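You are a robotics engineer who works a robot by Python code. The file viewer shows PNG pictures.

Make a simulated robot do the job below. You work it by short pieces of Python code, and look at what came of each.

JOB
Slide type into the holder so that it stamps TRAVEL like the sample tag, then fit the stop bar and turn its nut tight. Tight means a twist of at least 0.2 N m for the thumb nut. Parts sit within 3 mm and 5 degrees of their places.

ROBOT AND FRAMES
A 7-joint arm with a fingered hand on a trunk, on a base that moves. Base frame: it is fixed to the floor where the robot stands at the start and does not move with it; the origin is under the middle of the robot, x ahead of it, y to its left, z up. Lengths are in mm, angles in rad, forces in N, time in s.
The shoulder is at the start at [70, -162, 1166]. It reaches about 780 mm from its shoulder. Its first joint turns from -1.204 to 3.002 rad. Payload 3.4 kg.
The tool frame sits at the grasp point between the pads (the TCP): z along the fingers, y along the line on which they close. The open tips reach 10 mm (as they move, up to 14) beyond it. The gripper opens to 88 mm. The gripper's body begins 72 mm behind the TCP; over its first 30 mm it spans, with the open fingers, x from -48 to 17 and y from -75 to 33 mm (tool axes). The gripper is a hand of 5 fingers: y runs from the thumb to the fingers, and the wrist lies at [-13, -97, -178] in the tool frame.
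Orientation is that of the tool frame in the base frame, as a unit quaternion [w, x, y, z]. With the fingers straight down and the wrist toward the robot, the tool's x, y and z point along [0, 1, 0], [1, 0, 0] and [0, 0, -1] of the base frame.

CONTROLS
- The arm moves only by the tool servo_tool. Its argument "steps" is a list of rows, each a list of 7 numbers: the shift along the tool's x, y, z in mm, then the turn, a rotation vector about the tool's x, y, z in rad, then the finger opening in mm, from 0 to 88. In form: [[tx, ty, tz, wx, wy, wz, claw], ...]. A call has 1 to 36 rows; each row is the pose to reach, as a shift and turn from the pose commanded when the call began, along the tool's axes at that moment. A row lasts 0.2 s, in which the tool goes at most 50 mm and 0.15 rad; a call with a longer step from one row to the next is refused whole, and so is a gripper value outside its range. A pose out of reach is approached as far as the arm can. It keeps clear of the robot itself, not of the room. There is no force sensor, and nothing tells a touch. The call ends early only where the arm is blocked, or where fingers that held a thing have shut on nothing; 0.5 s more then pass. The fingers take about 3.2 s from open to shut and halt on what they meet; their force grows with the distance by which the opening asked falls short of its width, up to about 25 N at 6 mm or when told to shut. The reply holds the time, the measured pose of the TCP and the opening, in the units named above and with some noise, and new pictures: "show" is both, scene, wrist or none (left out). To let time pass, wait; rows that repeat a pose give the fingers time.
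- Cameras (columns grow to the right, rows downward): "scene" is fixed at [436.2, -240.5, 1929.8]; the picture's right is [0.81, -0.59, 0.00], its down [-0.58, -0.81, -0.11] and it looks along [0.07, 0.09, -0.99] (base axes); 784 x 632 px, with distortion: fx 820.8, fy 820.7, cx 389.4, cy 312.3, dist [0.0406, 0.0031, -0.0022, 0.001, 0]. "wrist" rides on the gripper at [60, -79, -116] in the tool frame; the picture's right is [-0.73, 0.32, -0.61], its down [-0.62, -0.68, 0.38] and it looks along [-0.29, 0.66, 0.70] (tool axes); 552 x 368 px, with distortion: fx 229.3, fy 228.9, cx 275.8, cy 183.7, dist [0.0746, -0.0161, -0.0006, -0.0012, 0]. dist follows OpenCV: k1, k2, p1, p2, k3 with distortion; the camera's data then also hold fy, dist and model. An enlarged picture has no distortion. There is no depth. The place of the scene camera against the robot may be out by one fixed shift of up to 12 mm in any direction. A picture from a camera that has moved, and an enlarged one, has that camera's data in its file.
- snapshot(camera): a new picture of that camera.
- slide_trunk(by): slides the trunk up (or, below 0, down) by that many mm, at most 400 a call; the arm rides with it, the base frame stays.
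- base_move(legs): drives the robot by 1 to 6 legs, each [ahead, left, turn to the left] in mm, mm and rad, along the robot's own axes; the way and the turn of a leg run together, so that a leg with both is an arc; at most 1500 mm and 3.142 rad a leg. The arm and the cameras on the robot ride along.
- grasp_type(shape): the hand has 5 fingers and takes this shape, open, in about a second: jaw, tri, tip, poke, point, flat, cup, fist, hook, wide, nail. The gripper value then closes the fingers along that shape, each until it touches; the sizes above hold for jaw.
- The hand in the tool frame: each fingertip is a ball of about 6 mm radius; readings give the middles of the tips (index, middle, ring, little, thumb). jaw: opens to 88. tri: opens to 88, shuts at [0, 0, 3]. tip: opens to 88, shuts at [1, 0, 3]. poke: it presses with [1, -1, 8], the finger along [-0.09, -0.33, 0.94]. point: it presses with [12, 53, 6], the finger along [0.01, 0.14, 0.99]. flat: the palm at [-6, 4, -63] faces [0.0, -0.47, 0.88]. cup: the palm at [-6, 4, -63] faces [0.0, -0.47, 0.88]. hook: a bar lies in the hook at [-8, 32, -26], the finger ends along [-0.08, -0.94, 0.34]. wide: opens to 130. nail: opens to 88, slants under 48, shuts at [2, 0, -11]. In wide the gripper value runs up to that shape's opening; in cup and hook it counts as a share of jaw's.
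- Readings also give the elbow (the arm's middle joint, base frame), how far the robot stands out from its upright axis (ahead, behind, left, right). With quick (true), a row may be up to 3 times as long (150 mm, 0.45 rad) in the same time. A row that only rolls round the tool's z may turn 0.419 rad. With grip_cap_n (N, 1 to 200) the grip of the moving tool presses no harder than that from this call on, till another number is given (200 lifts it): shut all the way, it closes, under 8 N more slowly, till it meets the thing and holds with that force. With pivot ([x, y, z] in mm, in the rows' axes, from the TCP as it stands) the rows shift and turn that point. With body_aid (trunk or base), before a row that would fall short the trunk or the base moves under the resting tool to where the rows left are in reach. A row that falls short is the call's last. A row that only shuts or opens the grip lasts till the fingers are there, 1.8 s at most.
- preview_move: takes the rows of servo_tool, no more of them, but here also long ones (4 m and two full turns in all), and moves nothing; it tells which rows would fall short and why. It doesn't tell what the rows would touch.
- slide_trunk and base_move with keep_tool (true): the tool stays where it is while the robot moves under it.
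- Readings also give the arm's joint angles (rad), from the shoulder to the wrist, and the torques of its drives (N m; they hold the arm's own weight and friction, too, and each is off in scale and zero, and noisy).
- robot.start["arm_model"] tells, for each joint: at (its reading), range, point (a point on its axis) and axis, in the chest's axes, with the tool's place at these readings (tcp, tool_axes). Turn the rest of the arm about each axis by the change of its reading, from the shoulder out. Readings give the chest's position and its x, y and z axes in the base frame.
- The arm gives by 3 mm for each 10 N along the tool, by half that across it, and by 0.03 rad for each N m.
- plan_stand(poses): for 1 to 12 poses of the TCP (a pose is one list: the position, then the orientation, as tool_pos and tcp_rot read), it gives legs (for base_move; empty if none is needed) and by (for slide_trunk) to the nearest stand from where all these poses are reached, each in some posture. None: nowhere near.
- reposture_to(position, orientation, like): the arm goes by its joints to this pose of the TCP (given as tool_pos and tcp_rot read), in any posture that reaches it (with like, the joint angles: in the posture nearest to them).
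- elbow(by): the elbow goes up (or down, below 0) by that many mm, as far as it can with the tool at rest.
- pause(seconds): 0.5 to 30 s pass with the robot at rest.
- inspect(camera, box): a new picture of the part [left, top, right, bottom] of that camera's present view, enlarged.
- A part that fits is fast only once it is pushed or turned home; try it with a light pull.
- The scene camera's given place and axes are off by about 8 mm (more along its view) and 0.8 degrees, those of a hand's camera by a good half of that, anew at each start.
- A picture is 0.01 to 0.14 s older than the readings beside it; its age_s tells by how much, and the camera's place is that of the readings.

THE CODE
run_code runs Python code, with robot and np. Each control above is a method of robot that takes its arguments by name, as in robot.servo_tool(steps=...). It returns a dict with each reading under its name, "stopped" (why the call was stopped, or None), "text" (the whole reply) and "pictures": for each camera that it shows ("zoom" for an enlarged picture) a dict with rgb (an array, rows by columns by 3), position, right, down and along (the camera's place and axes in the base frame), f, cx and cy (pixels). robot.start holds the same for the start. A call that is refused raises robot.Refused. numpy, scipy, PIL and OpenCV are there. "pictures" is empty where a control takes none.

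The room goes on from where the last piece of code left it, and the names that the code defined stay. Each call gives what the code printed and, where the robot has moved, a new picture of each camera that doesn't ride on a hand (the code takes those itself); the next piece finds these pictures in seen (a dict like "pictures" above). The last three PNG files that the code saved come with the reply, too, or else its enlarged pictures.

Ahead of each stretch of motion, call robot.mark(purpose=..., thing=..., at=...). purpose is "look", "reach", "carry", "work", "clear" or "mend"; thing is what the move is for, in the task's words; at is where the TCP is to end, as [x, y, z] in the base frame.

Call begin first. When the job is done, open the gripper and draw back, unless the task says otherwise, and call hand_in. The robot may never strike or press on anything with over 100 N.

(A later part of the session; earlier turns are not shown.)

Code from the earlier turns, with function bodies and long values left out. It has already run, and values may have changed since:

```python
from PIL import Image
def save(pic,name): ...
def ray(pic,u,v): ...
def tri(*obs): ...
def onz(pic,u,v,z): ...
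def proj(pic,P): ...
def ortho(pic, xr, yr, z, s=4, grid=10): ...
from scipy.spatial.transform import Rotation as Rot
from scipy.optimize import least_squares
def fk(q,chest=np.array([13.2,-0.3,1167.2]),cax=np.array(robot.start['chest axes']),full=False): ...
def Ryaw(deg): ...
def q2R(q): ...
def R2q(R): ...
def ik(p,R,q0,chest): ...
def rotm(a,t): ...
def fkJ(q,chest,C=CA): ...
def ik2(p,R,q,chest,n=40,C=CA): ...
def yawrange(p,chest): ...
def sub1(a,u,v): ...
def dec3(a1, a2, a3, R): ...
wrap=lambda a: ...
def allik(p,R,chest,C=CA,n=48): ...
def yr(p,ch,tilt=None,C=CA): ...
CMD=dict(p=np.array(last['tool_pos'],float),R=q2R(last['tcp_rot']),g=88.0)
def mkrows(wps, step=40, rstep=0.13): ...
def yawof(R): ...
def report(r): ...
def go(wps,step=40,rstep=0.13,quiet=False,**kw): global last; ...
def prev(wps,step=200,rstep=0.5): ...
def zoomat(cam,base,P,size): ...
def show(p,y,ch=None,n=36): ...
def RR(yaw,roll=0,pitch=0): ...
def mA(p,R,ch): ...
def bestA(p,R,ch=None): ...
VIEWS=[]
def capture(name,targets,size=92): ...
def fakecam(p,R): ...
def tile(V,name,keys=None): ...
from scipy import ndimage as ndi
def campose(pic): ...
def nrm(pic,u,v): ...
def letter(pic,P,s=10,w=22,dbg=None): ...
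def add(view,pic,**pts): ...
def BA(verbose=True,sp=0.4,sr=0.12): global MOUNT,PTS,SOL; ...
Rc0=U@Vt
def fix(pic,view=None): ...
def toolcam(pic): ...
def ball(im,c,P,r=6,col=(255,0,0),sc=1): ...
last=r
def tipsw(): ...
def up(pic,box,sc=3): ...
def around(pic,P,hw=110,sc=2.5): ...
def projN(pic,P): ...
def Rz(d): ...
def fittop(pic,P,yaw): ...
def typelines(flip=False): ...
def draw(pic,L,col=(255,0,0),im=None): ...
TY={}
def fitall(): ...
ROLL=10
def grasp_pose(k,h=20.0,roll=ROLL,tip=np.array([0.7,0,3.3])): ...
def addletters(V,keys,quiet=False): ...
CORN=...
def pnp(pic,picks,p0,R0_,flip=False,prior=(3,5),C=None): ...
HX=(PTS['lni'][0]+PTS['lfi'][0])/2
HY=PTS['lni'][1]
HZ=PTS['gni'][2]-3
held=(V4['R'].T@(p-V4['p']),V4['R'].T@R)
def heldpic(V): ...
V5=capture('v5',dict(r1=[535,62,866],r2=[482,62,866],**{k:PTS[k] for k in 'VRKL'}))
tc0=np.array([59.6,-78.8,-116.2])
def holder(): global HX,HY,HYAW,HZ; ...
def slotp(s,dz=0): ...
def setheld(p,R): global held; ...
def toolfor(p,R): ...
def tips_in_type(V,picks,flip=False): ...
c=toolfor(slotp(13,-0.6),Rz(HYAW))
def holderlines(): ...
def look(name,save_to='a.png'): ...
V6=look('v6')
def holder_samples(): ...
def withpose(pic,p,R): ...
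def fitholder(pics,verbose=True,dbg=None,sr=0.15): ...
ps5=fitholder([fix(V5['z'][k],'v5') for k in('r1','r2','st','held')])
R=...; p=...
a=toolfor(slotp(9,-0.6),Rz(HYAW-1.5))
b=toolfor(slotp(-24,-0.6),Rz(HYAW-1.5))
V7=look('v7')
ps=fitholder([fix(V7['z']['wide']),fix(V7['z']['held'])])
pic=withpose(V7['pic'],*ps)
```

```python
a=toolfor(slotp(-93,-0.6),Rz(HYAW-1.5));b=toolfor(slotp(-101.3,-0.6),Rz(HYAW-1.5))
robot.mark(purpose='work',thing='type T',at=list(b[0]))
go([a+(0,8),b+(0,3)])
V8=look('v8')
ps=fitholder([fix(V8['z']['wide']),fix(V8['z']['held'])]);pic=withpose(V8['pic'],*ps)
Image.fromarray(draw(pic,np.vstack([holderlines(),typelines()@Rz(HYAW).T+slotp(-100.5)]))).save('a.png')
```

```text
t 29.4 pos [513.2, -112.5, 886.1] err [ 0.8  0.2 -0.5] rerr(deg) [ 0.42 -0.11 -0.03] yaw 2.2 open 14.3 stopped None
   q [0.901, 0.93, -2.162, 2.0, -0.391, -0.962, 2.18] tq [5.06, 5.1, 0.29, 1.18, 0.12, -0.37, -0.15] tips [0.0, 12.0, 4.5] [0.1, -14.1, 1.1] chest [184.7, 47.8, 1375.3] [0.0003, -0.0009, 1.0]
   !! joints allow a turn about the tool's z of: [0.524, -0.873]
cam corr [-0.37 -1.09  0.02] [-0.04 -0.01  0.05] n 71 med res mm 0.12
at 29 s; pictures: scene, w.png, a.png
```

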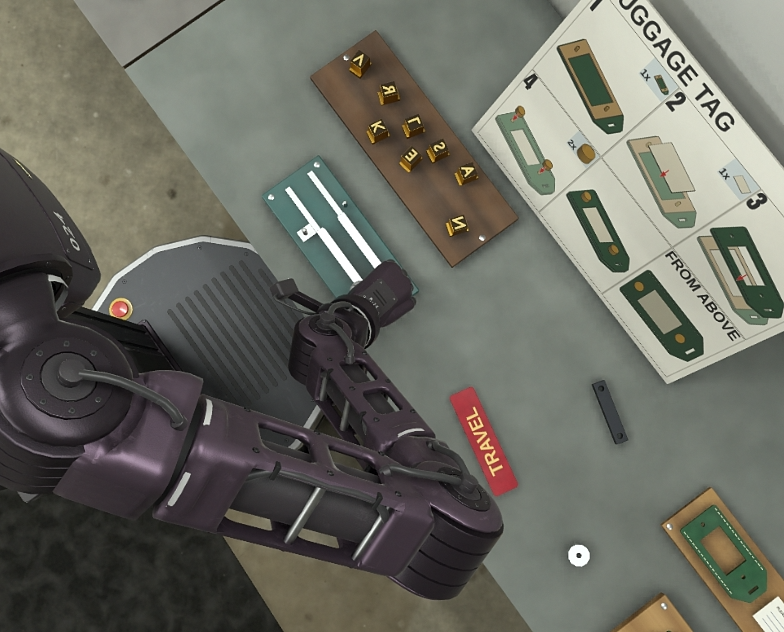

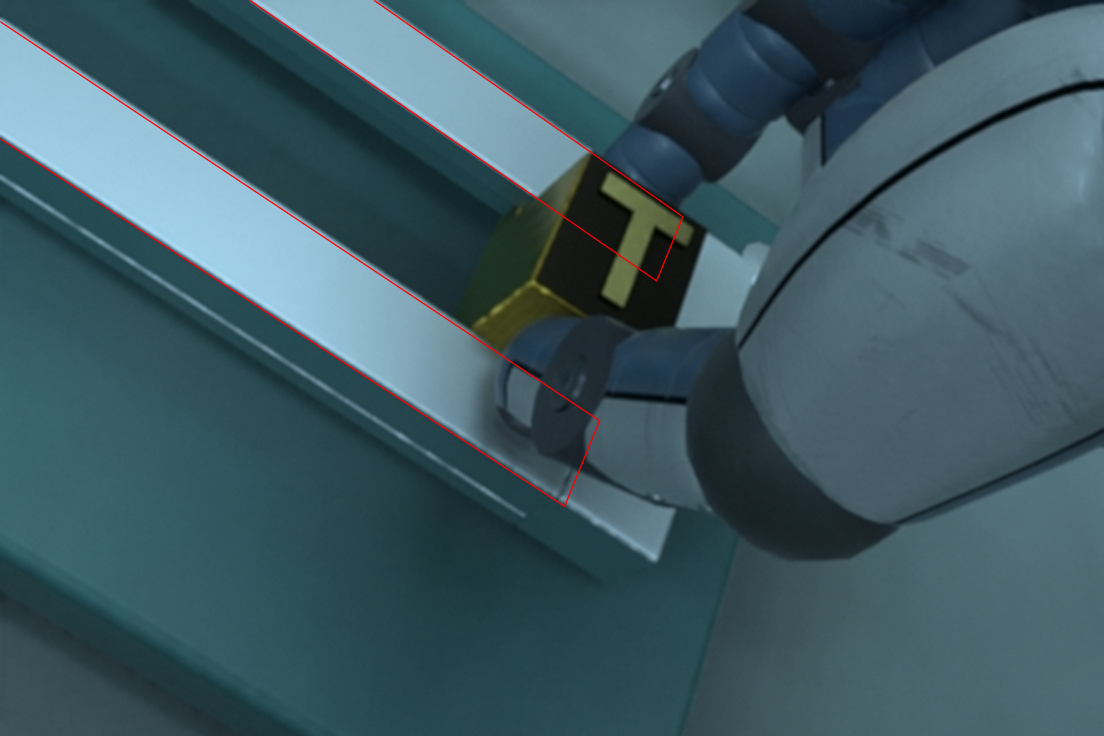

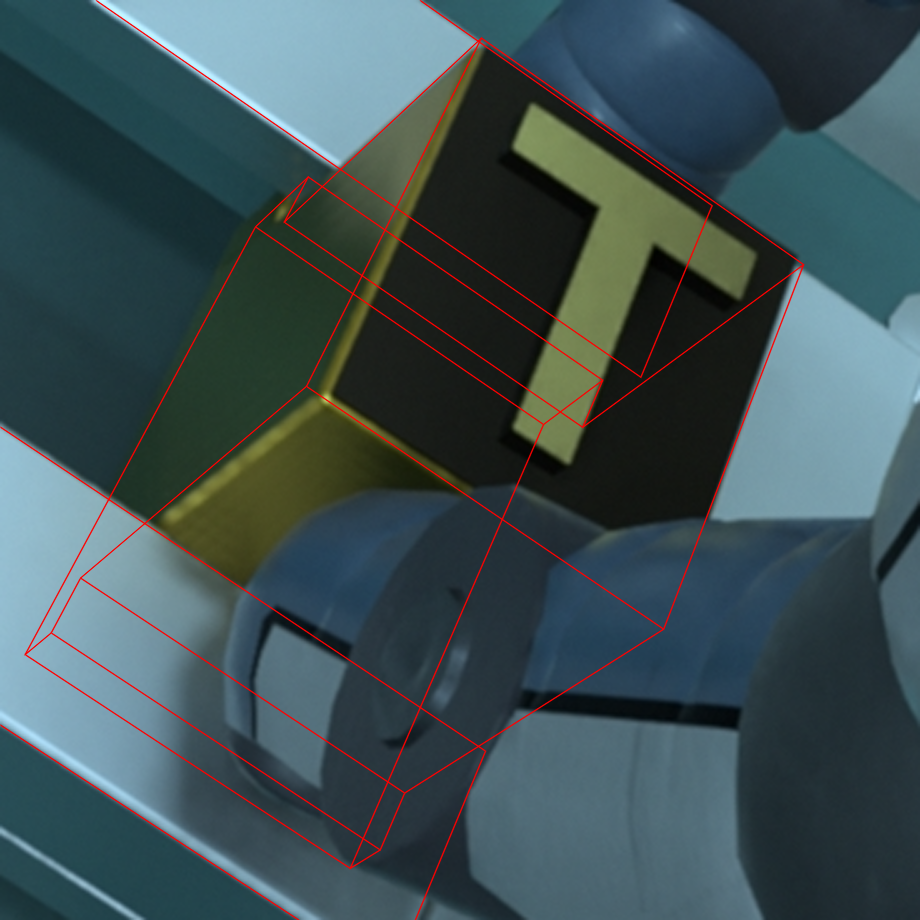

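```python
TIP=np.array([0.3,-1.5,2.8]);OFF=np.array([0.3,0.5,0.0])
def curve(P,n):
    # Bezier through control points, eased speed
    P=np.array(P,float);from math import comb
    t=np.linspace(0,1,400);m=len(P)-1;B=sum(comb(m,i)*((1-t)**(m-i)*t**i)[:,None]*P[i] for i in range(m+1))
    s=np.r_[0,np.cumsum(np.linalg.norm(np.diff(B,axis=0),axis=1))];u=np.linspace(0,1,n+1)[1:];e=0.2*u+0.8*(3*u*u-2*u**3)
    return np.stack([np.interp(e*s[-1],s,B[:,i]) for i in range(3)],1)
def arc(p0,R0_,p1,R1_,g0,g1,h=35,vmax=38,rmax=0.14):
    p0=np.array(p0,float);p1=np.array(p1,float);zt=max(p0[2],p1[2])+h;rv=Rot.from_matrix(R0_.T@R1_).as_rotvec()
    n=int(np.ceil(max((np.linalg.norm(p1-p0)+h)*1.4/vmax,np.linalg.norm(rv)/rmax,4)))
    C=curve([p0,np.r_[p0[:2],zt],np.r_[p1[:2],zt],p1],n)
    return [(C[i],R0_@Rot.from_rotvec(rv*(i+1)/n).as_matrix(),g1,50) for i in range(n)]
def release(name,g=34):
    robot.mark(purpose='clear',thing=name,at=list(CMD['p']+[0,0,20]))
    go([(CMD['p'],None,g)],quiet=True)
def reach(k,roll=ROLL,h=20.3):
    pg,Rg=grasp_pose(k,h=h,roll=roll,tip=TIP);pg=pg-OFF;p0=CMD['p']+[0,0,18]
    robot.mark(purpose='reach',thing='type '+k,at=list(pg))
    go([(p0,None,CMD['g'],9)]+arc(p0,CMD['R'],pg+[0,0,22],Rg,34,34,h=25)+[(pg+[0,0,4],Rg,34,9),(pg,Rg,34,4)],rstep=0.149)
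def checkopen(k):
    V=capture('o'+k,{});z=zoomat('wrist',fix(V['base']),TY[k][:3]+[0,0,18],130);pic=up(fix(z),(0,0,552,368),1.5)
    Image.fromarray(draw(pic,typelines(k in 'VL')@Rz(TY[k][3]).T+TY[k][:3])).save('a.png');return V
release('type T');reach('R');checkopen('R')
```

```text
t 35.0 pos [679.5, 80.9, 885.3] err [ 0.7 -0.1 -0.6] rerr(deg) [ 0.22 -0.01  0.16] yaw -20.9 open 35.3 stopped None
   q [0.96, 0.176, -1.861, 1.318, 0.283, -1.161, 2.126] tq [12.12, -1.25, 3.35, 2.08, -0.33, -0.16, -0.08] tips [0.4, 23.6, 1.9] [0.0, -23.5, 2.2] chest [186.6, 48.1, 1377.0] [0.0008, -0.0009, 1.0]
   !! joints allow a turn about the tool's z of: [1.222, -2.269]
at 35 s; pictures: scene, a.png
```

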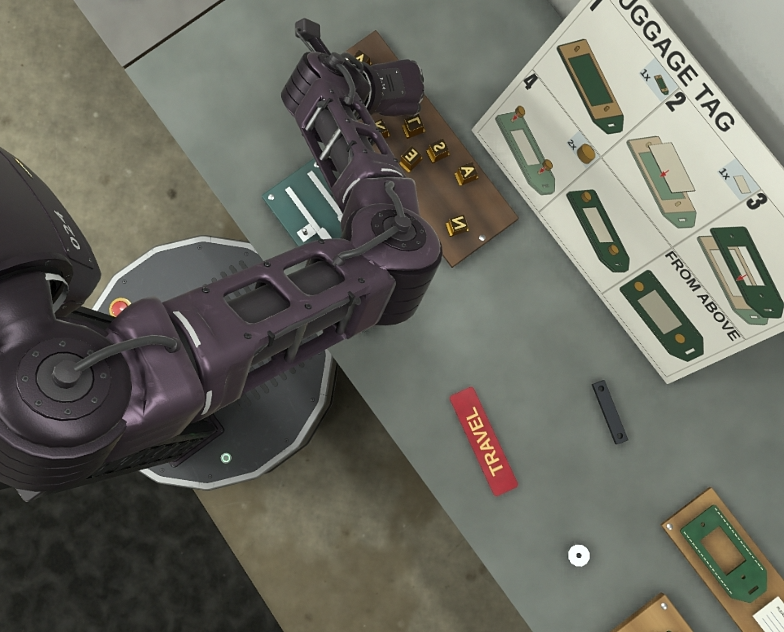

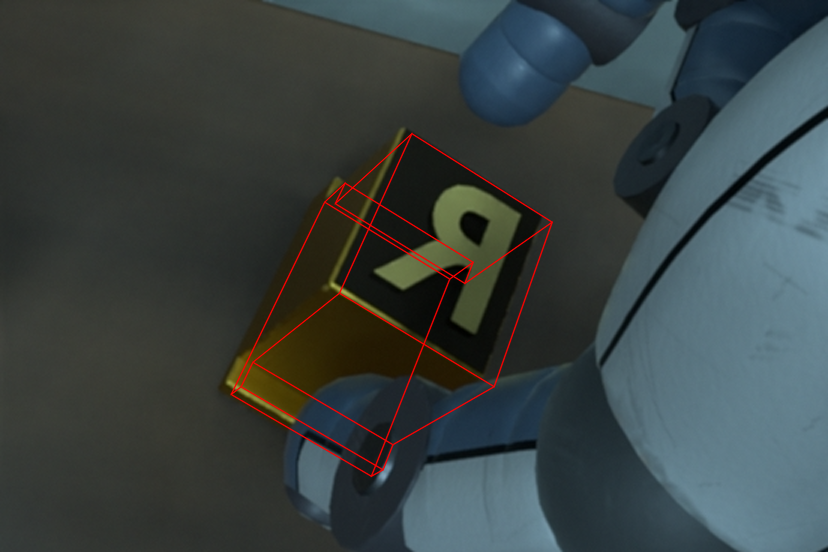

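```python
def grabcarry(k,yaw=0,roll=ROLL,s=30):
    global held
    robot.mark(purpose='reach',thing='type '+k,at=list(CMD['p']))
    go([(CMD['p'],None,0)],grip_cap_n=12)
    if not 10<last['opening']<22: print('bad grip');return
    held=(CMD['R'].T@(TY[k][:3]-CMD['p']),CMD['R'].T@Rz(TY[k][3]))
    tgt,Rp=toolfor(slotp(s,8),Rz(HYAW+yaw));p0=CMD['p']+[0,0,30]
    robot.mark(purpose='carry',thing='type '+k,at=list(tgt))
    go([(CMD['p']+[0,0,6],None,0,6),(p0,None,0,12)]+arc(p0,CMD['R'],tgt+[0,0,20],Rp,0,0,h=18,vmax=32)+[(tgt+[0,0,4],Rp,0,8),(tgt,Rp,0,4)],rstep=0.149)
def look2(name):
    V=look(name);ps=fitholder([fix(V['z']['wide']),fix(V['z']['held'])]);V['pic']=withpose(V['pic'],*ps);V['ps']=ps
    import os;os.remove('w.png')
    Image.fromarray(draw(V['pic'],holderlines())).save('a.png');return V
grabcarry('R');VV=look2('R1')
```

```text
t 36.5 pos [679.4, 81.2, 885.5] err [ 0.6  0.2 -0.4] rerr(deg) [ 0.22 -0.01  0.16] yaw -20.9 open 15.2 stopped None
   q [0.96, 0.175, -1.861, 1.319, 0.283, -1.162, 2.126] tq [12.11, -1.63, 3.26, 1.78, -0.41, -0.07, -0.03] tips [0.7, 11.1, 2.7] [0.3, -15.2, 2.1] chest [186.6, 48.2, 1377.0] [0.0008, -0.0008, 1.0]
   !! joints allow a turn about the tool's z of: [1.222, -2.269]
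t 39.9 pos [513.5, 15.6, 898.7] err [-2.  -2.6  0.5] rerr(deg) [ 0.06 -0.08 -0.46] yaw -0.9 open 14.6 stopped None
   q [0.908, 0.543, -2.108, 2.011, -0.106, -1.302, 2.161] tq [8.12, 0.44, 2.61, 3.42, -0.49, -0.07, -0.03] tips [0.7, 11.1, 2.7] [1.1, -15.0, 2.9] chest [186.0, 46.8, 1376.9] [0.0004, -0.0014, 1.0]
   !! joints allow a turn about the tool's z of: [0.175, -5.934]
cam corr [0.05 0.61 0.29] [ 0.01 -0.01 -0.18] n 164 med res mm 0.10
at 40 s; pictures: scene, a.png
```

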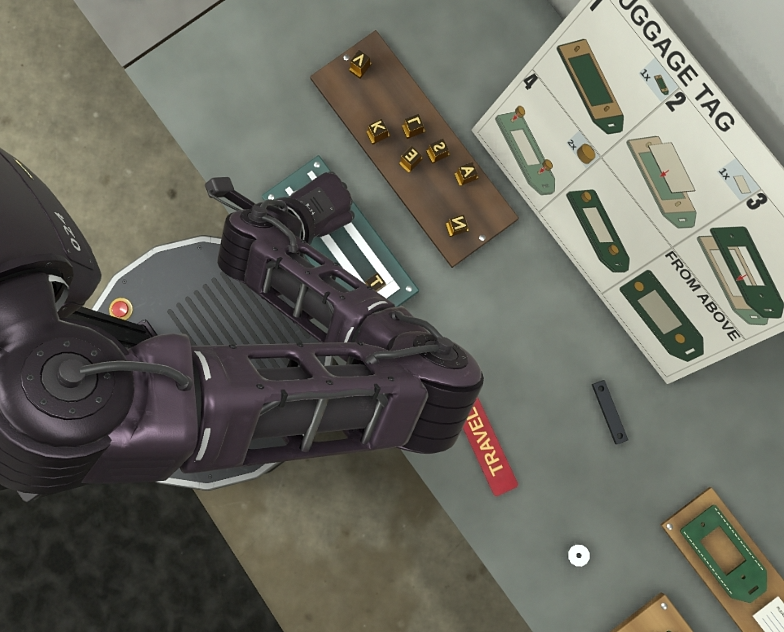

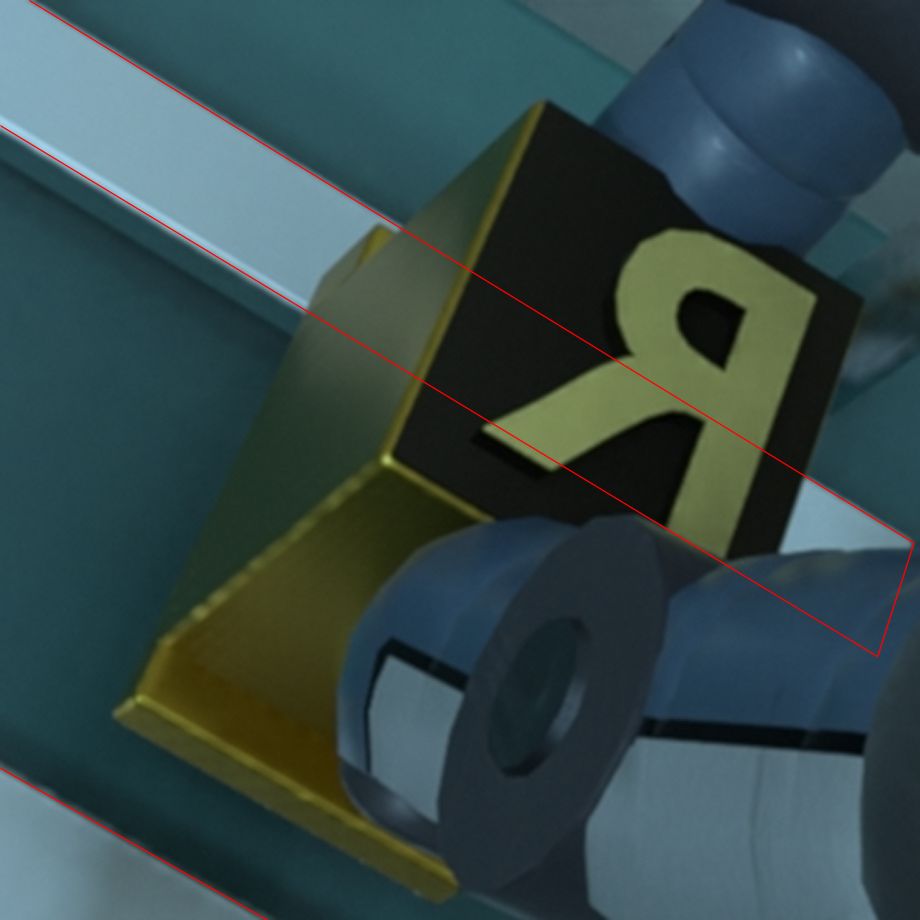

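```python
def tooltrue(ps):
    Rt=ps[1]@(MOUNT[1]@Rc0).T;return ps[0]-Rt@(tc0+MOUNT[0]),Rt
def cmderr(V,ps):
    p,R=tooltrue(ps);print(V['name'],'true-cmd',(p-V['cmd']['p']).round(2),np.degrees(Rot.from_matrix(R@V['cmd']['R'].T).as_rotvec()).round(2));return p-V['cmd']['p']
cmderr(V5,ps5)
for V in (V6,V7,V8):cmderr(V,fitholder([fix(V['z']['wide']),fix(V['z']['held'])],False))
cmderr(VV,VV['ps'])
picks=dict(a=(384,460),b=(540,99),c=(865,300),nf=(135,699),nb=(112,715),ff=(378,224),fb=(323,276),nb2=(441,904))
def measure(V,picks,yaw=0,flip=False):
    p,R=pnp(V['pic'],picks,CMD['p']+CMD['R']@held[0],CMD['R']@held[1],prior=(4,15),flip=flip);print('in holder',Rz(-HYAW)@(p-slotp(0)))
    pt,Rt=tooltrue(V['ps']);print('index',R.T@(pt+Rt@V['tips'][0]-p),'thumb',R.T@(pt+Rt@V['tips'][4]-p));return p,R
p,R=measure(VV,picks)
print(robot.preview_move(steps=[[0,0,0,0,0,0,0]])['text']);print([ (CMD['p']+CMD['R']@t).round(1) for t in VV['tips']])
```

```text
v5 true-cmd [ 2.01 -0.17  0.52] [ 0.03 -0.16  0.02]
v6 true-cmd [1.55 0.26 0.89] [ 0.4  -0.2  -0.09]
v7 true-cmd [ 1.66 -0.41  0.61] [ 0.45 -0.62 -0.01]
v8 true-cmd [1.05 1.25 1.12] [ 0.45 -0.11  0.06]
R1 true-cmd [ 0.27 -2.42  1.04] [ 0.16 -0.29 -0.41]
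pose [514.43  18.3  875.85] rpy [ 0.62  0.98 -0.19] rms px 1.8
in holder [ 0.322 28.716  8.705]
index [12.124 -1.231 21.086] thumb [-13.96   -0.51   20.373]
every row is in reach
fingertips at the last pose, as now bent (base frame): [[527.0, 20.0, 895.0], [513.0, 3.0, 945.0], [511.0, -12.0, 949.0], [510.0, -23.0, 951.0], [500.0, 20.0, 896.0]]
[array([526.6,  19.3, 895.6]), array([514. ,   2.2, 945.1]), array([511.3, -11.4, 948.8]), array([509.7, -23.2, 951.4]), array([500.5,  19.9, 895.5])]
at 40 s; pictures: scene
```

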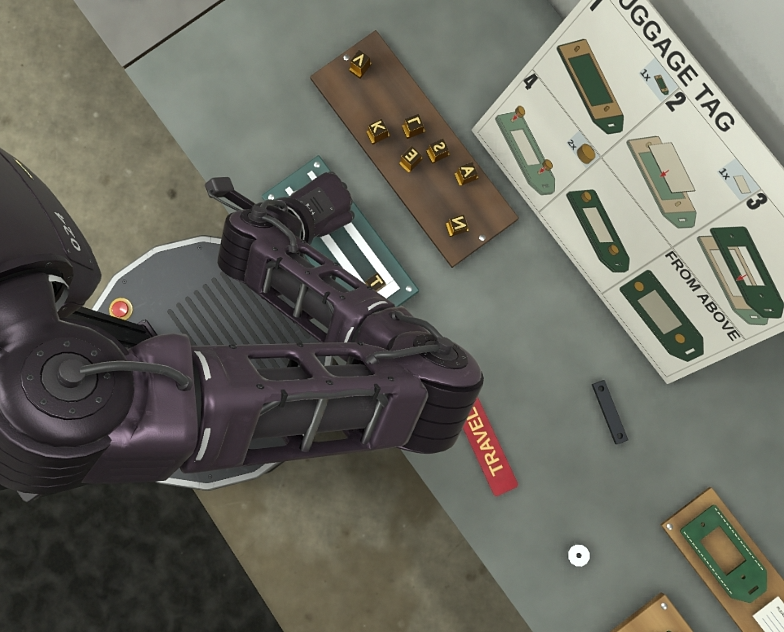

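```python
BIAS=np.array([1.0,0,0.8])
def setheld2(V,p,R,bias=None):
    global held
    pt,Rt=tooltrue(V['ps']);b=BIAS if bias is None else np.array(bias)
    held=(CMD['R'].T@(p-pt+b),CMD['R'].T@R)
def lower(k,yaw=0,press=0.7):
    Rw=Rz(HYAW+yaw);c=toolfor(slotp(13,-press),Rw)
    robot.mark(purpose='carry',thing='type '+k,at=list(c[0]))
    go([toolfor(slotp(26,4),Rw)+(0,3.5),toolfor(slotp(19,-press),Rw)+(0,4.5),c+(0,4)])
def overlay(V,s,yaw=0,flip=False):
    Image.fromarray(draw(V['pic'],np.vstack([holderlines(),typelines(flip)@Rz(HYAW+yaw).T+slotp(s)]))).save('a.png');cmderr(V,V['ps'])
setheld2(VV,p,R);lower('R');VV=look2('R2');overlay(VV,13)
```

```text
t 41.7 pos [514.3, 0.6, 889.7] err [0.4 0.3 0.7] rerr(deg) [ 0.11 -0.17 -0.07] yaw -0.7 open 14.6 stopped None
   q [0.852, 0.595, -2.072, 1.993, -0.168, -1.272, 2.124] tq [7.56, 0.63, 2.49, 3.36, -0.51, -0.08, -0.02] tips [0.7, 11.1, 2.7] [1.1, -15.0, 2.9] chest [186.6, 47.8, 1376.9] [0.0004, -0.0013, 1.0]
   !! joints allow a turn about the tool's z of: [0.175, -5.585]
cam corr [ 0.64 -0.03  0.4 ] [ 0.27 -0.12 -0.05] n 172 med res mm 0.10
R2 true-cmd [ 1.39 -0.92  2.11] [ 0.35 -0.34 -0.03]
at 42 s; pictures: scene, a.png
```

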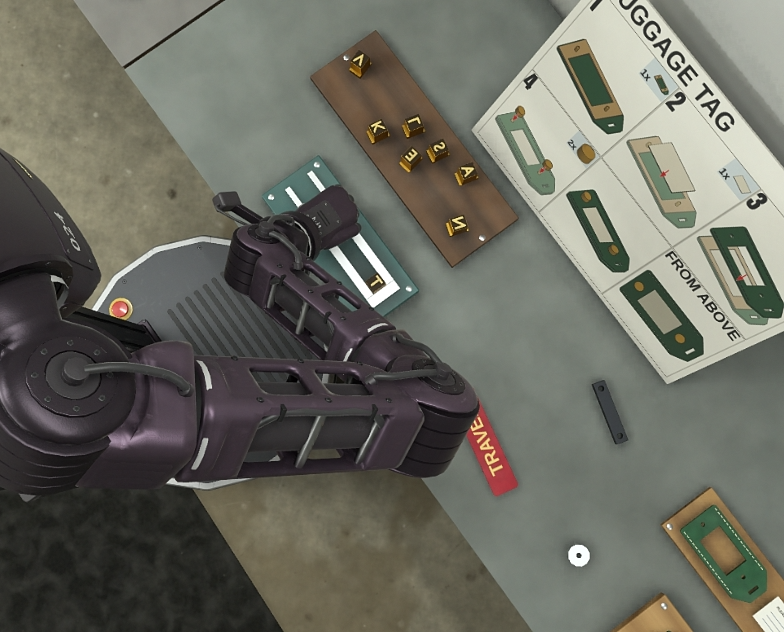

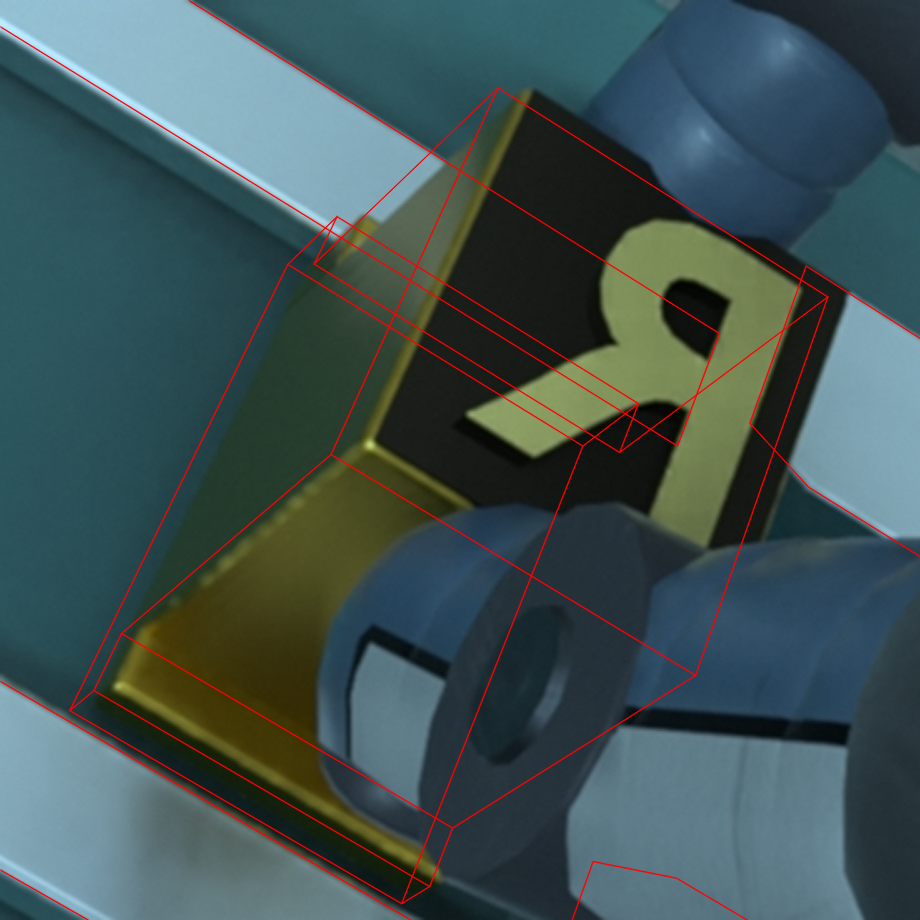

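```python
p,R=measure(VV,dict(a=(367,445),b=(525,88),c=(849,291),nf=(114,688),nb=(93,704),ff=(360,214)))
def slide(k,s,yaw=0,press=1.2,dx=0,step=4,first=None):
    Rw=Rz(HYAW+yaw);b=toolfor(slotp(s,-press)+[dx,0,0],Rw);w=[]
    if first is not None:w=[toolfor(slotp(first[0],-press)+[dx,0,0],Rw)+(0,first[1])]
    robot.mark(purpose='work',thing='type '+k,at=list(b[0]));go(w+[b+(0,step)])
slide('R',-16,dx=-0.4,first=(11.5,4));VV=look2('R3');overlay(VV,-16)
```

```text
pose [514.28   2.06 867.95] rpy [ 0.45  0.1  -0.44] rms px 1.2
in holder [ 0.29  12.479  0.801]
index [12.2   -1.385 20.922] thumb [-13.887  -0.839  20.142]
t 43.7 pos [513.3, -28.5, 889.6] err [-0.   0.2  1.1] rerr(deg) [ 0.2  -0.42 -0.  ] yaw -0.7 open 14.6 stopped None
   q [0.852, 0.688, -2.08, 2.012, -0.213, -1.21, 2.126] tq [6.46, 3.33, 0.79, 2.37, -0.06, -0.15, -0.11] tips [-1.2, 12.1, 2.7] [1.6, -14.7, 1.9] chest [186.2, 47.9, 1376.9] [0.0001, -0.0013, 1.0]
   !! joints allow a turn about the tool's z of: [0.175, -5.585]
cam corr [ 0.9   0.16 -0.74] [ 0.06 -0.87 -0.01] n 124 med res mm 0.11
R3 true-cmd [ 1.35 -0.17  0.88] [ 0.31 -1.16  0.06]
at 44 s; pictures: scene, a.png
```

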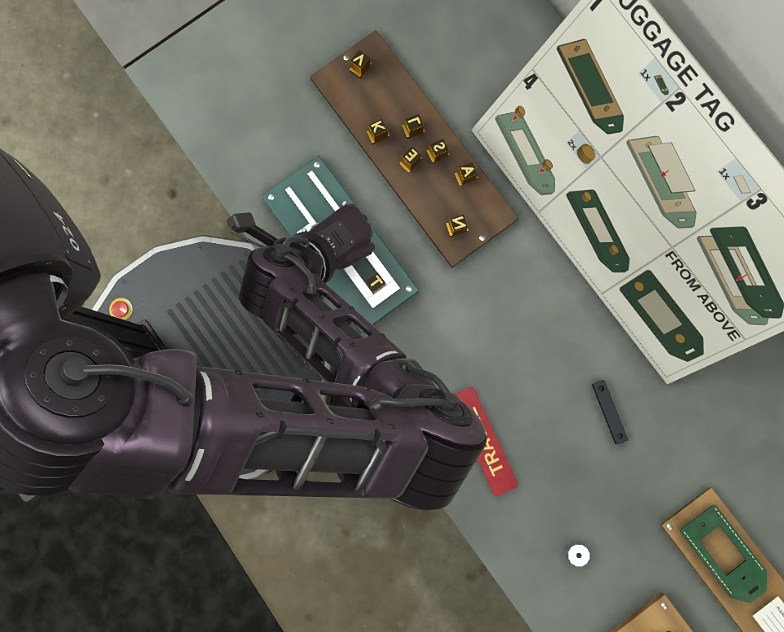

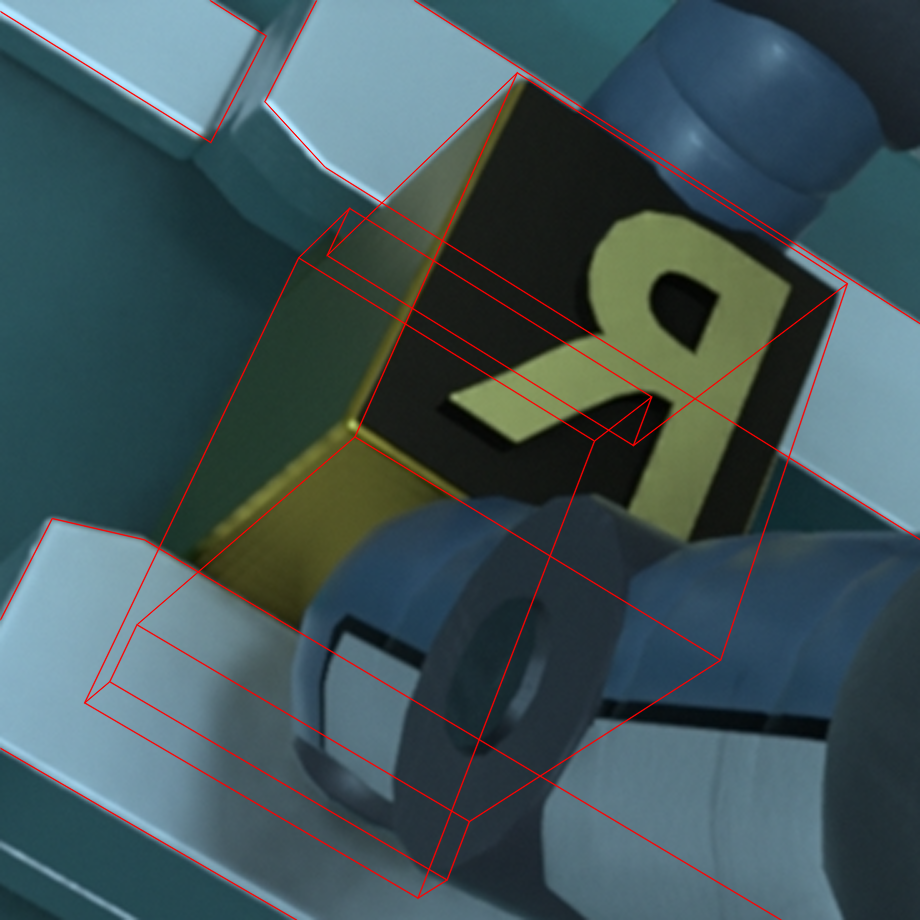

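```python
slide('R',-83.8,dx=-0.2,press=0.6,first=(-76,8),step=3);VV=look2('R4');overlay(VV,-82.5)
```

```text
t 46.1 pos [512.5, -94.8, 889.7] err [-0.5  1.7  0.6] rerr(deg) [ 0.2  -0.42 -0.  ] yaw -0.7 open 14.2 stopped None
   q [0.901, 0.881, -2.147, 2.033, -0.309, -1.051, 2.171] tq [5.01, 4.86, 0.15, 1.66, 0.09, -0.36, -0.13] tips [-1.2, 12.1, 2.7] [0.0, -16.0, 2.2] chest [186.2, 47.6, 1376.4] [0.0005, -0.0011, 1.0]
   !! joints allow a turn about the tool's z of: [0.524, -1.047]
cam corr [-1.62  0.39  0.68] [ 0.02 -0.02 -0.02] n 82 med res mm 0.09
R4 true-cmd [0.58 1.64 1.2 ] [ 0.22 -0.37  0.04]
at 46 s; pictures: scene, a.png
```

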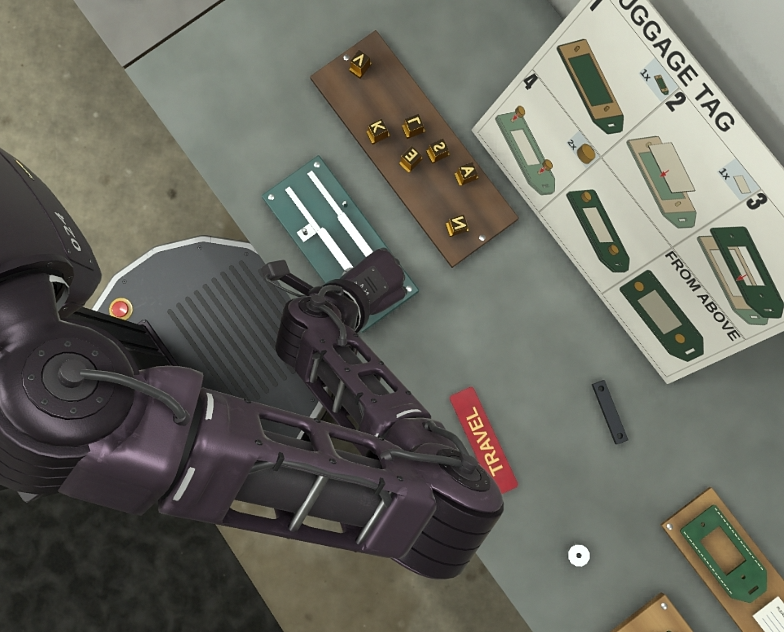

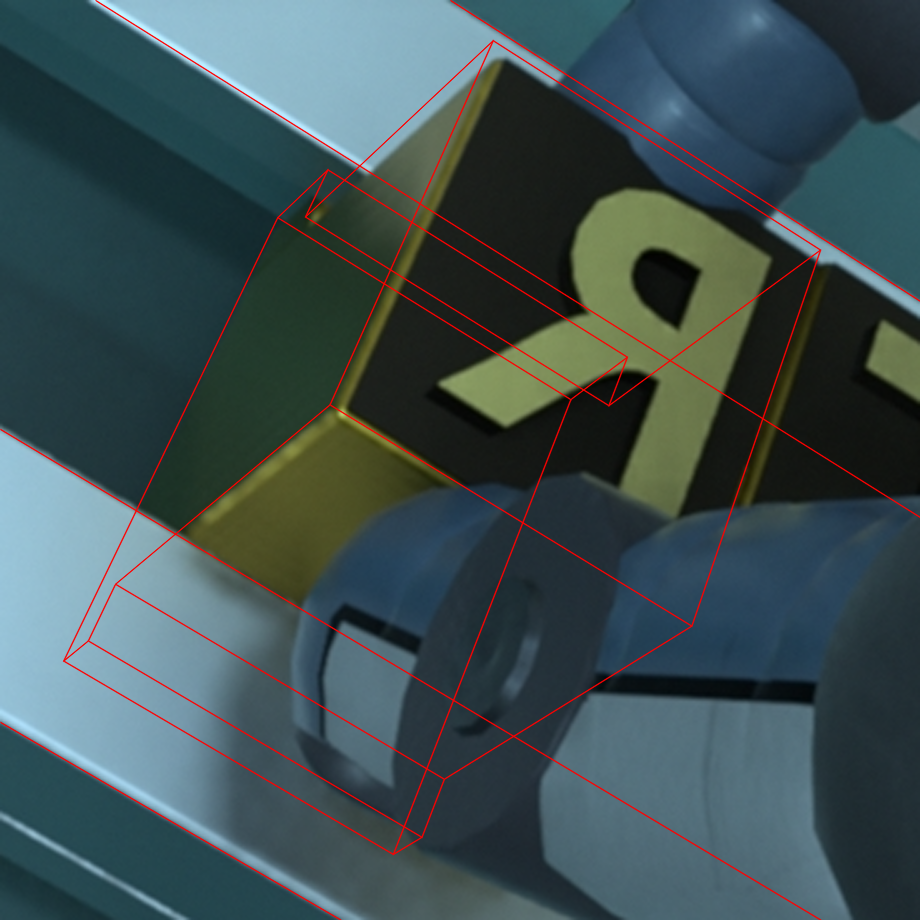

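```python
release('type R');reach('A',h=19.7);checkopen('A')
```

```text
t 50.7 pos [694.3, -68.7, 885.4] err [-1.7 -2.2  0.1] rerr(deg) [ 0.14 -0.02  0.03] yaw -14.9 open 33.2 stopped None
   q [1.065, 0.555, -1.99, 1.47, 0.218, -0.846, 2.089] tq [11.56, 0.84, 3.33, 0.87, -0.39, -0.04, -0.03] tips [0.2, 23.1, 3.6] [-0.1, -23.9, 3.4] chest [186.0, 46.0, 1377.0] [0.0008, -0.0015, 1.0]
   !! joints allow a turn about the tool's z of: [1.92, -1.92]
at 51 s; pictures: scene, a.png
```

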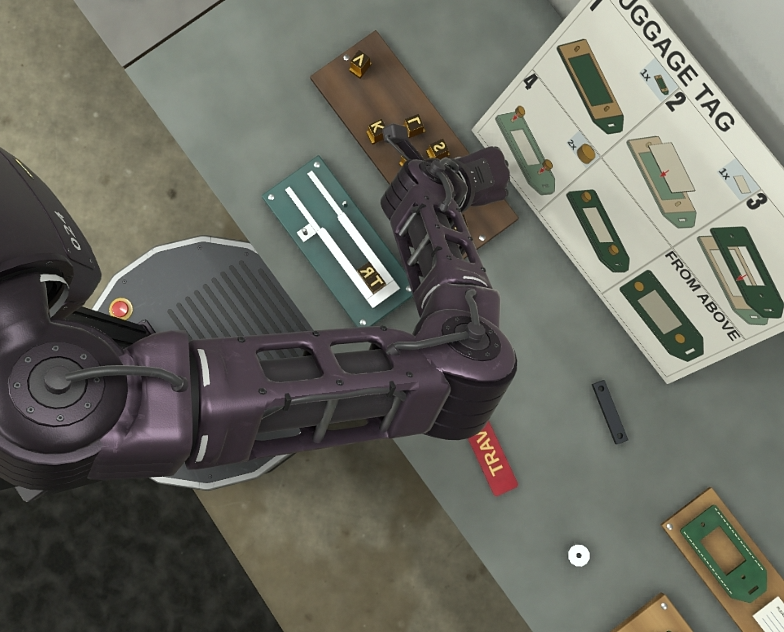

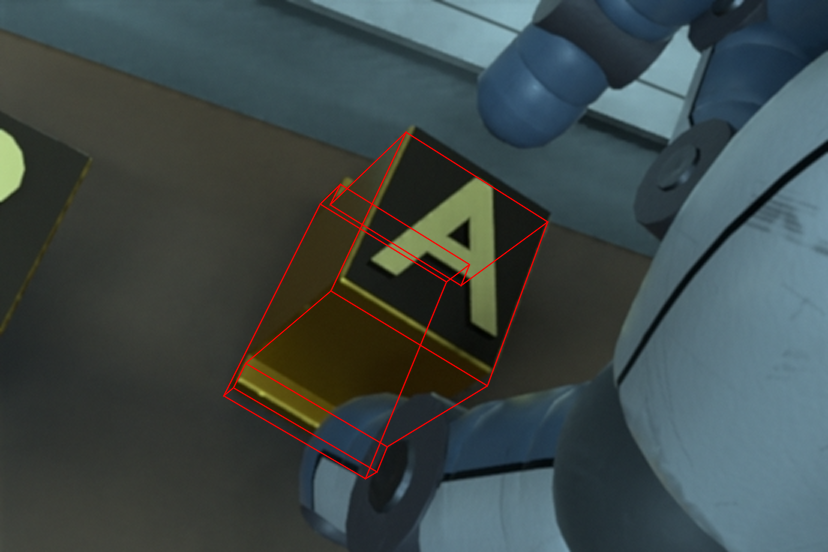

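```python
import re,ast
def cmddrift(n=8):
    rg=np.random.default_rng(0);E=[]
    for i in range(n):
        d=np.array([i/n,((i*3)%n)/n,-((i*5)%n)/n]);t=robot.preview_move(steps=[[float(x) for x in d]+[0,0,0,CMD['g']]])['text']
        T=np.array(ast.literal_eval(t[t.index('[['):t.index(']]')+2]));E.append((T-(CMD['p']+(np.array(last['fingertips'])+d)@CMD['R'].T))[1:4].mean(0))
    print('cmd drift',np.mean(E,0).round(2),np.std(E,0).round(2));return np.mean(E,0)
cmddrift()
V=VIEWS[-1];z=zoomat('wrist',fix(V['base']),TY['A'][:3]+[0,0,18],130);pt=toolcam(up(z,(0,0,552,368),1.5))
h0=(CMD['R'].T@(TY['A'][:3]-CMD['p']),CMD['R'].T@Rz(TY['A'][3]));print(h0[0])
p,R=pnp(pt,dict(a=(341,279),b=(413,126),c=(552,215),d=(493,372),nf=(237,379),ff=(346,177)),*h0,prior=(2,1));print(R.T@(TIP-p))
```

```text
cmd drift [-0.43  0.08 -0.21] [0.15 0.28 0.13]
[-2.569 -1.339 22.298]
pose [-0.59 -1.8  23.38] rpy [170.24  -0.13  90.3 ] rms px 0.7
[ 0.249 -2.613 20.436]
at 51 s; pictures: scene, 173_zoom.png
```

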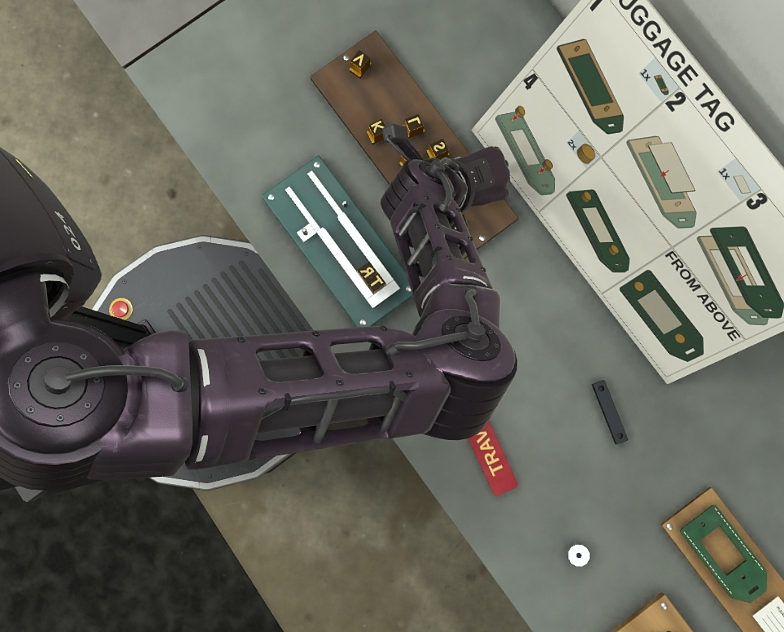

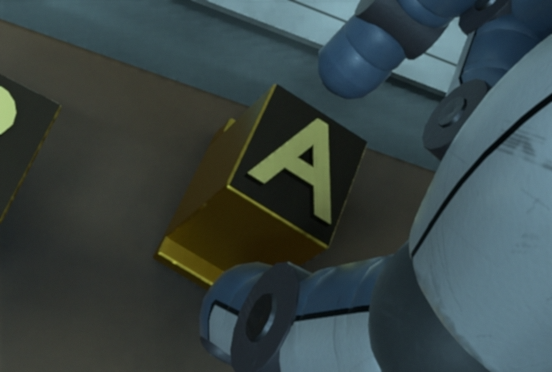

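```python
def grabcarry(k,yaw=0,s=28,nudge=None,h0=None):
    global held
    robot.mark(purpose='reach',thing='type '+k,at=list(CMD['p']))
    held=(CMD['R'].T@(TY[k][:3]-CMD['p']),CMD['R'].T@Rz(TY[k][3]))
    pn=CMD['p'] if nudge is None else CMD['p']+Rz(TY[k][3])@nudge
    go(([] if nudge is None else [(pn,None,28)])+[(pn,None,0)],grip_cap_n=12)
    if not 10<last['opening']<22: print('bad grip');return
    tgt,Rp=toolfor(slotp(s,8),Rz(HYAW+yaw));p0=CMD['p']+[0,0,30]
    robot.mark(purpose='carry',thing='type '+k,at=list(tgt))
    go([(CMD['p']+[0,0,6],None,0,6.1),(p0,None,0,12.1)]+arc(p0,CMD['R'],tgt+[0,0,20],Rp,0,0,h=18,vmax=32)+[(tgt+[0,0,4],Rp,0,8.1),(tgt,Rp,0,4.1)],rstep=0.149)
grabcarry('A',nudge=[0,2,-0.4]);VV=look2('A1');cmderr(VV,VV['ps'])
```

```text
t 52.4 pos [696.1, -64.7, 884.9] err [-0.4 -0.1 -0. ] rerr(deg) [0.07 0.07 0.04] yaw -14.9 open 14.1 stopped None
   q [1.061, 0.546, -1.988, 1.463, 0.222, -0.85, 2.087] tq [12.14, 1.0, 3.37, 0.88, -0.38, -0.03, -0.04] tips [0.2, 12.2, 2.9] [-0.2, -14.9, 2.3] chest [186.1, 46.1, 1377.0] [0.0008, -0.0015, 1.0]
   !! joints allow a turn about the tool's z of: [1.92, -1.92]
t 55.9 pos [514.6, 14.6, 898.7] err [-0.8 -1.6  1.1] rerr(deg) [ 0.15 -0.01 -0.37] yaw -0.8 open 14.1 stopped None
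   q [0.908, 0.545, -2.11, 2.009, -0.105, -1.299, 2.161] tq [8.17, 0.64, 2.56, 3.5, -0.47, -0.08, -0.04] tips [0.2, 12.2, 2.9] [-0.2, -14.9, 2.3] chest [185.5, 46.2, 1377.4] [0.0004, -0.0014, 1.0]
   !! joints allow a turn about the tool's z of: [0.175, -5.934]
cam corr [0.38 0.91 1.79] [ 0.02 -0.06 -0.05] n 168 med res mm 0.10
A1 true-cmd [-0.16 -1.45  2.54] [ 0.19 -0.12 -0.4 ]
at 56 s; pictures: scene, a.png
```

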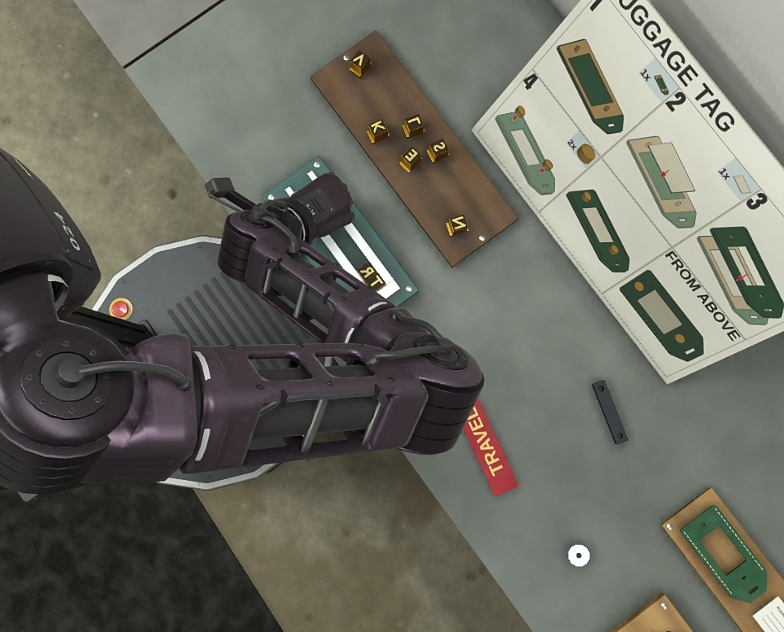

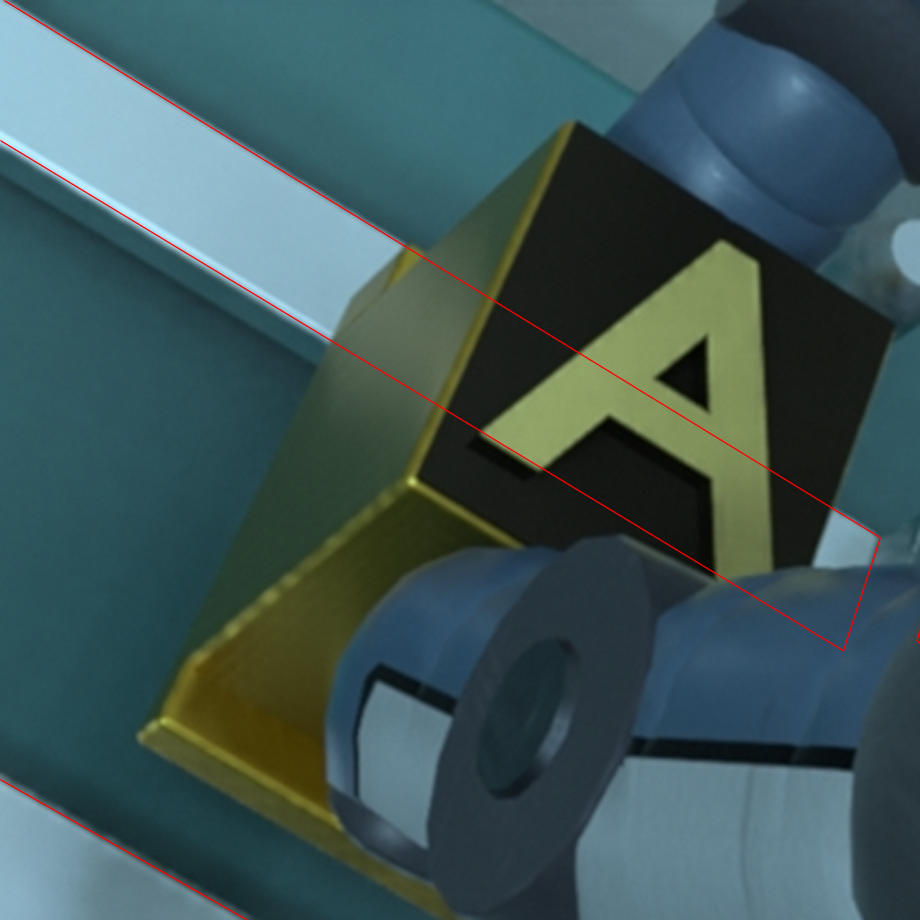

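```python
p,R=measure(VV,dict(a=(409,481),b=(570,120),c=(897,325),nf=(160,722),nb=(136,738),ff=(407,244),fb=(351,297)))
setheld2(VV,p,R,bias=[1.2,0,0.8]);lower('A',press=1.1);VV=look2('A2');overlay(VV,13)
```

```text
pose [513.42  15.52 878.25] rpy [ 0.19  0.94 -1.07] rms px 1.8
in holder [-0.666 25.924 11.104]
index [13.759  0.122 19.27 ] thumb [-13.344  -0.489  19.292]
t 57.4 pos [513.2, 2.3, 888.5] err [-1.1  0.4  1.4] rerr(deg) [-0.07  0.28 -0.17] yaw 0.0 open 14.2 stopped None
   q [0.852, 0.593, -2.072, 1.983, -0.164, -1.248, 2.121] tq [7.13, 2.25, 1.1, 2.48, -0.09, -0.13, -0.11] tips [0.2, 12.2, 2.9] [1.0, -14.8, 1.9] chest [185.7, 47.7, 1377.7] [0.0001, -0.0013, 1.0]
   !! joints allow a turn about the tool's z of: [0.175, -5.76]
cam corr [1.02 0.62 0.46] [ 0.07 -0.04 -0.06] n 172 med res mm 0.11
A2 true-cmd [0.52 0.89 1.64] [ 0.17  0.04 -0.14]
at 57 s; pictures: scene, a.png
```

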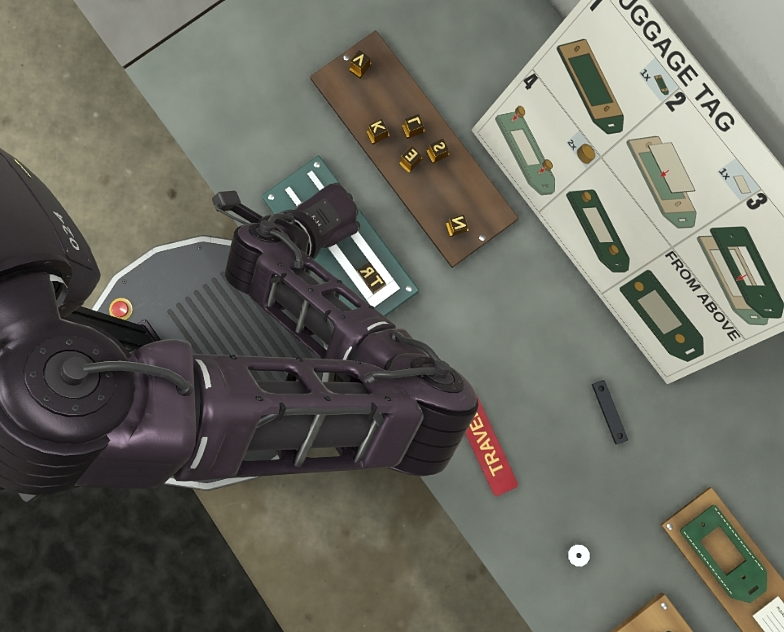

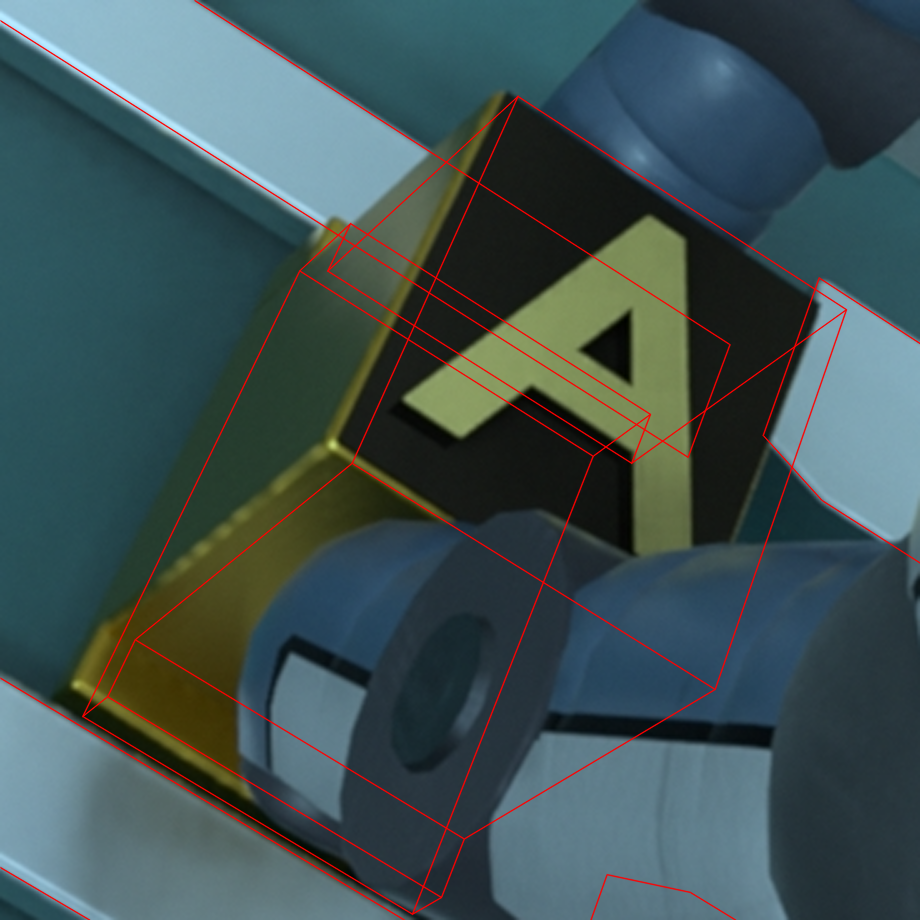

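```python
slide('A',-10,press=0.9)
lag=last['tool_pos'][1]-CMD['p'][1]
if lag<3 and 11<last['opening']<18 and abs(last['joint torques'][1])<5.5:
    slide('A',-65.8,press=0.6,first=(-58,8),step=3);VV=look2('A4');overlay(VV,-64.5)
else:
    VV=look2('A3');overlay(VV,-10)
```

```text
t 58.8 pos [513.7, -21.4, 889.4] err [-0.4 -0.3  2.1] rerr(deg) [-0.07  0.28 -0.17] yaw 0.0 open 14.2 stopped None
   q [0.855, 0.668, -2.079, 2.002, -0.195, -1.201, 2.117] tq [7.13, 2.12, 1.51, 2.74, -0.21, -0.12, -0.08] tips [0.2, 12.2, 2.9] [1.0, -14.8, 1.9] chest [185.9, 47.4, 1377.6] [0.0003, -0.0015, 1.0]
   !! joints allow a turn about the tool's z of: [0.175, -5.76]
t 61.1 pos [513.8, -76.0, 888.4] err [0.1 0.9 0.8] rerr(deg) [ 0.09  0.27 -0.01] yaw 0.2 open 14.0 stopped None
   q [0.897, 0.829, -2.135, 2.019, -0.274, -1.066, 2.155] tq [6.44, 4.68, 0.53, 0.89, 0.04, -0.56, -0.13] tips [0.2, 12.2, 2.9] [1.0, -14.8, 1.9] chest [185.0, 47.7, 1377.0] [-0.0001, -0.0011, 1.0]
   !! joints allow a turn about the tool's z of: [0.524, -1.047]
cam corr [-0.85  0.32  0.32] [ 0.06 -0.01 -0.11] n 88 med res mm 0.06
A4 true-cmd [0.41 0.62 0.71] [ 0.12  0.18 -0.05]
at 61 s; pictures: scene, a.png
```

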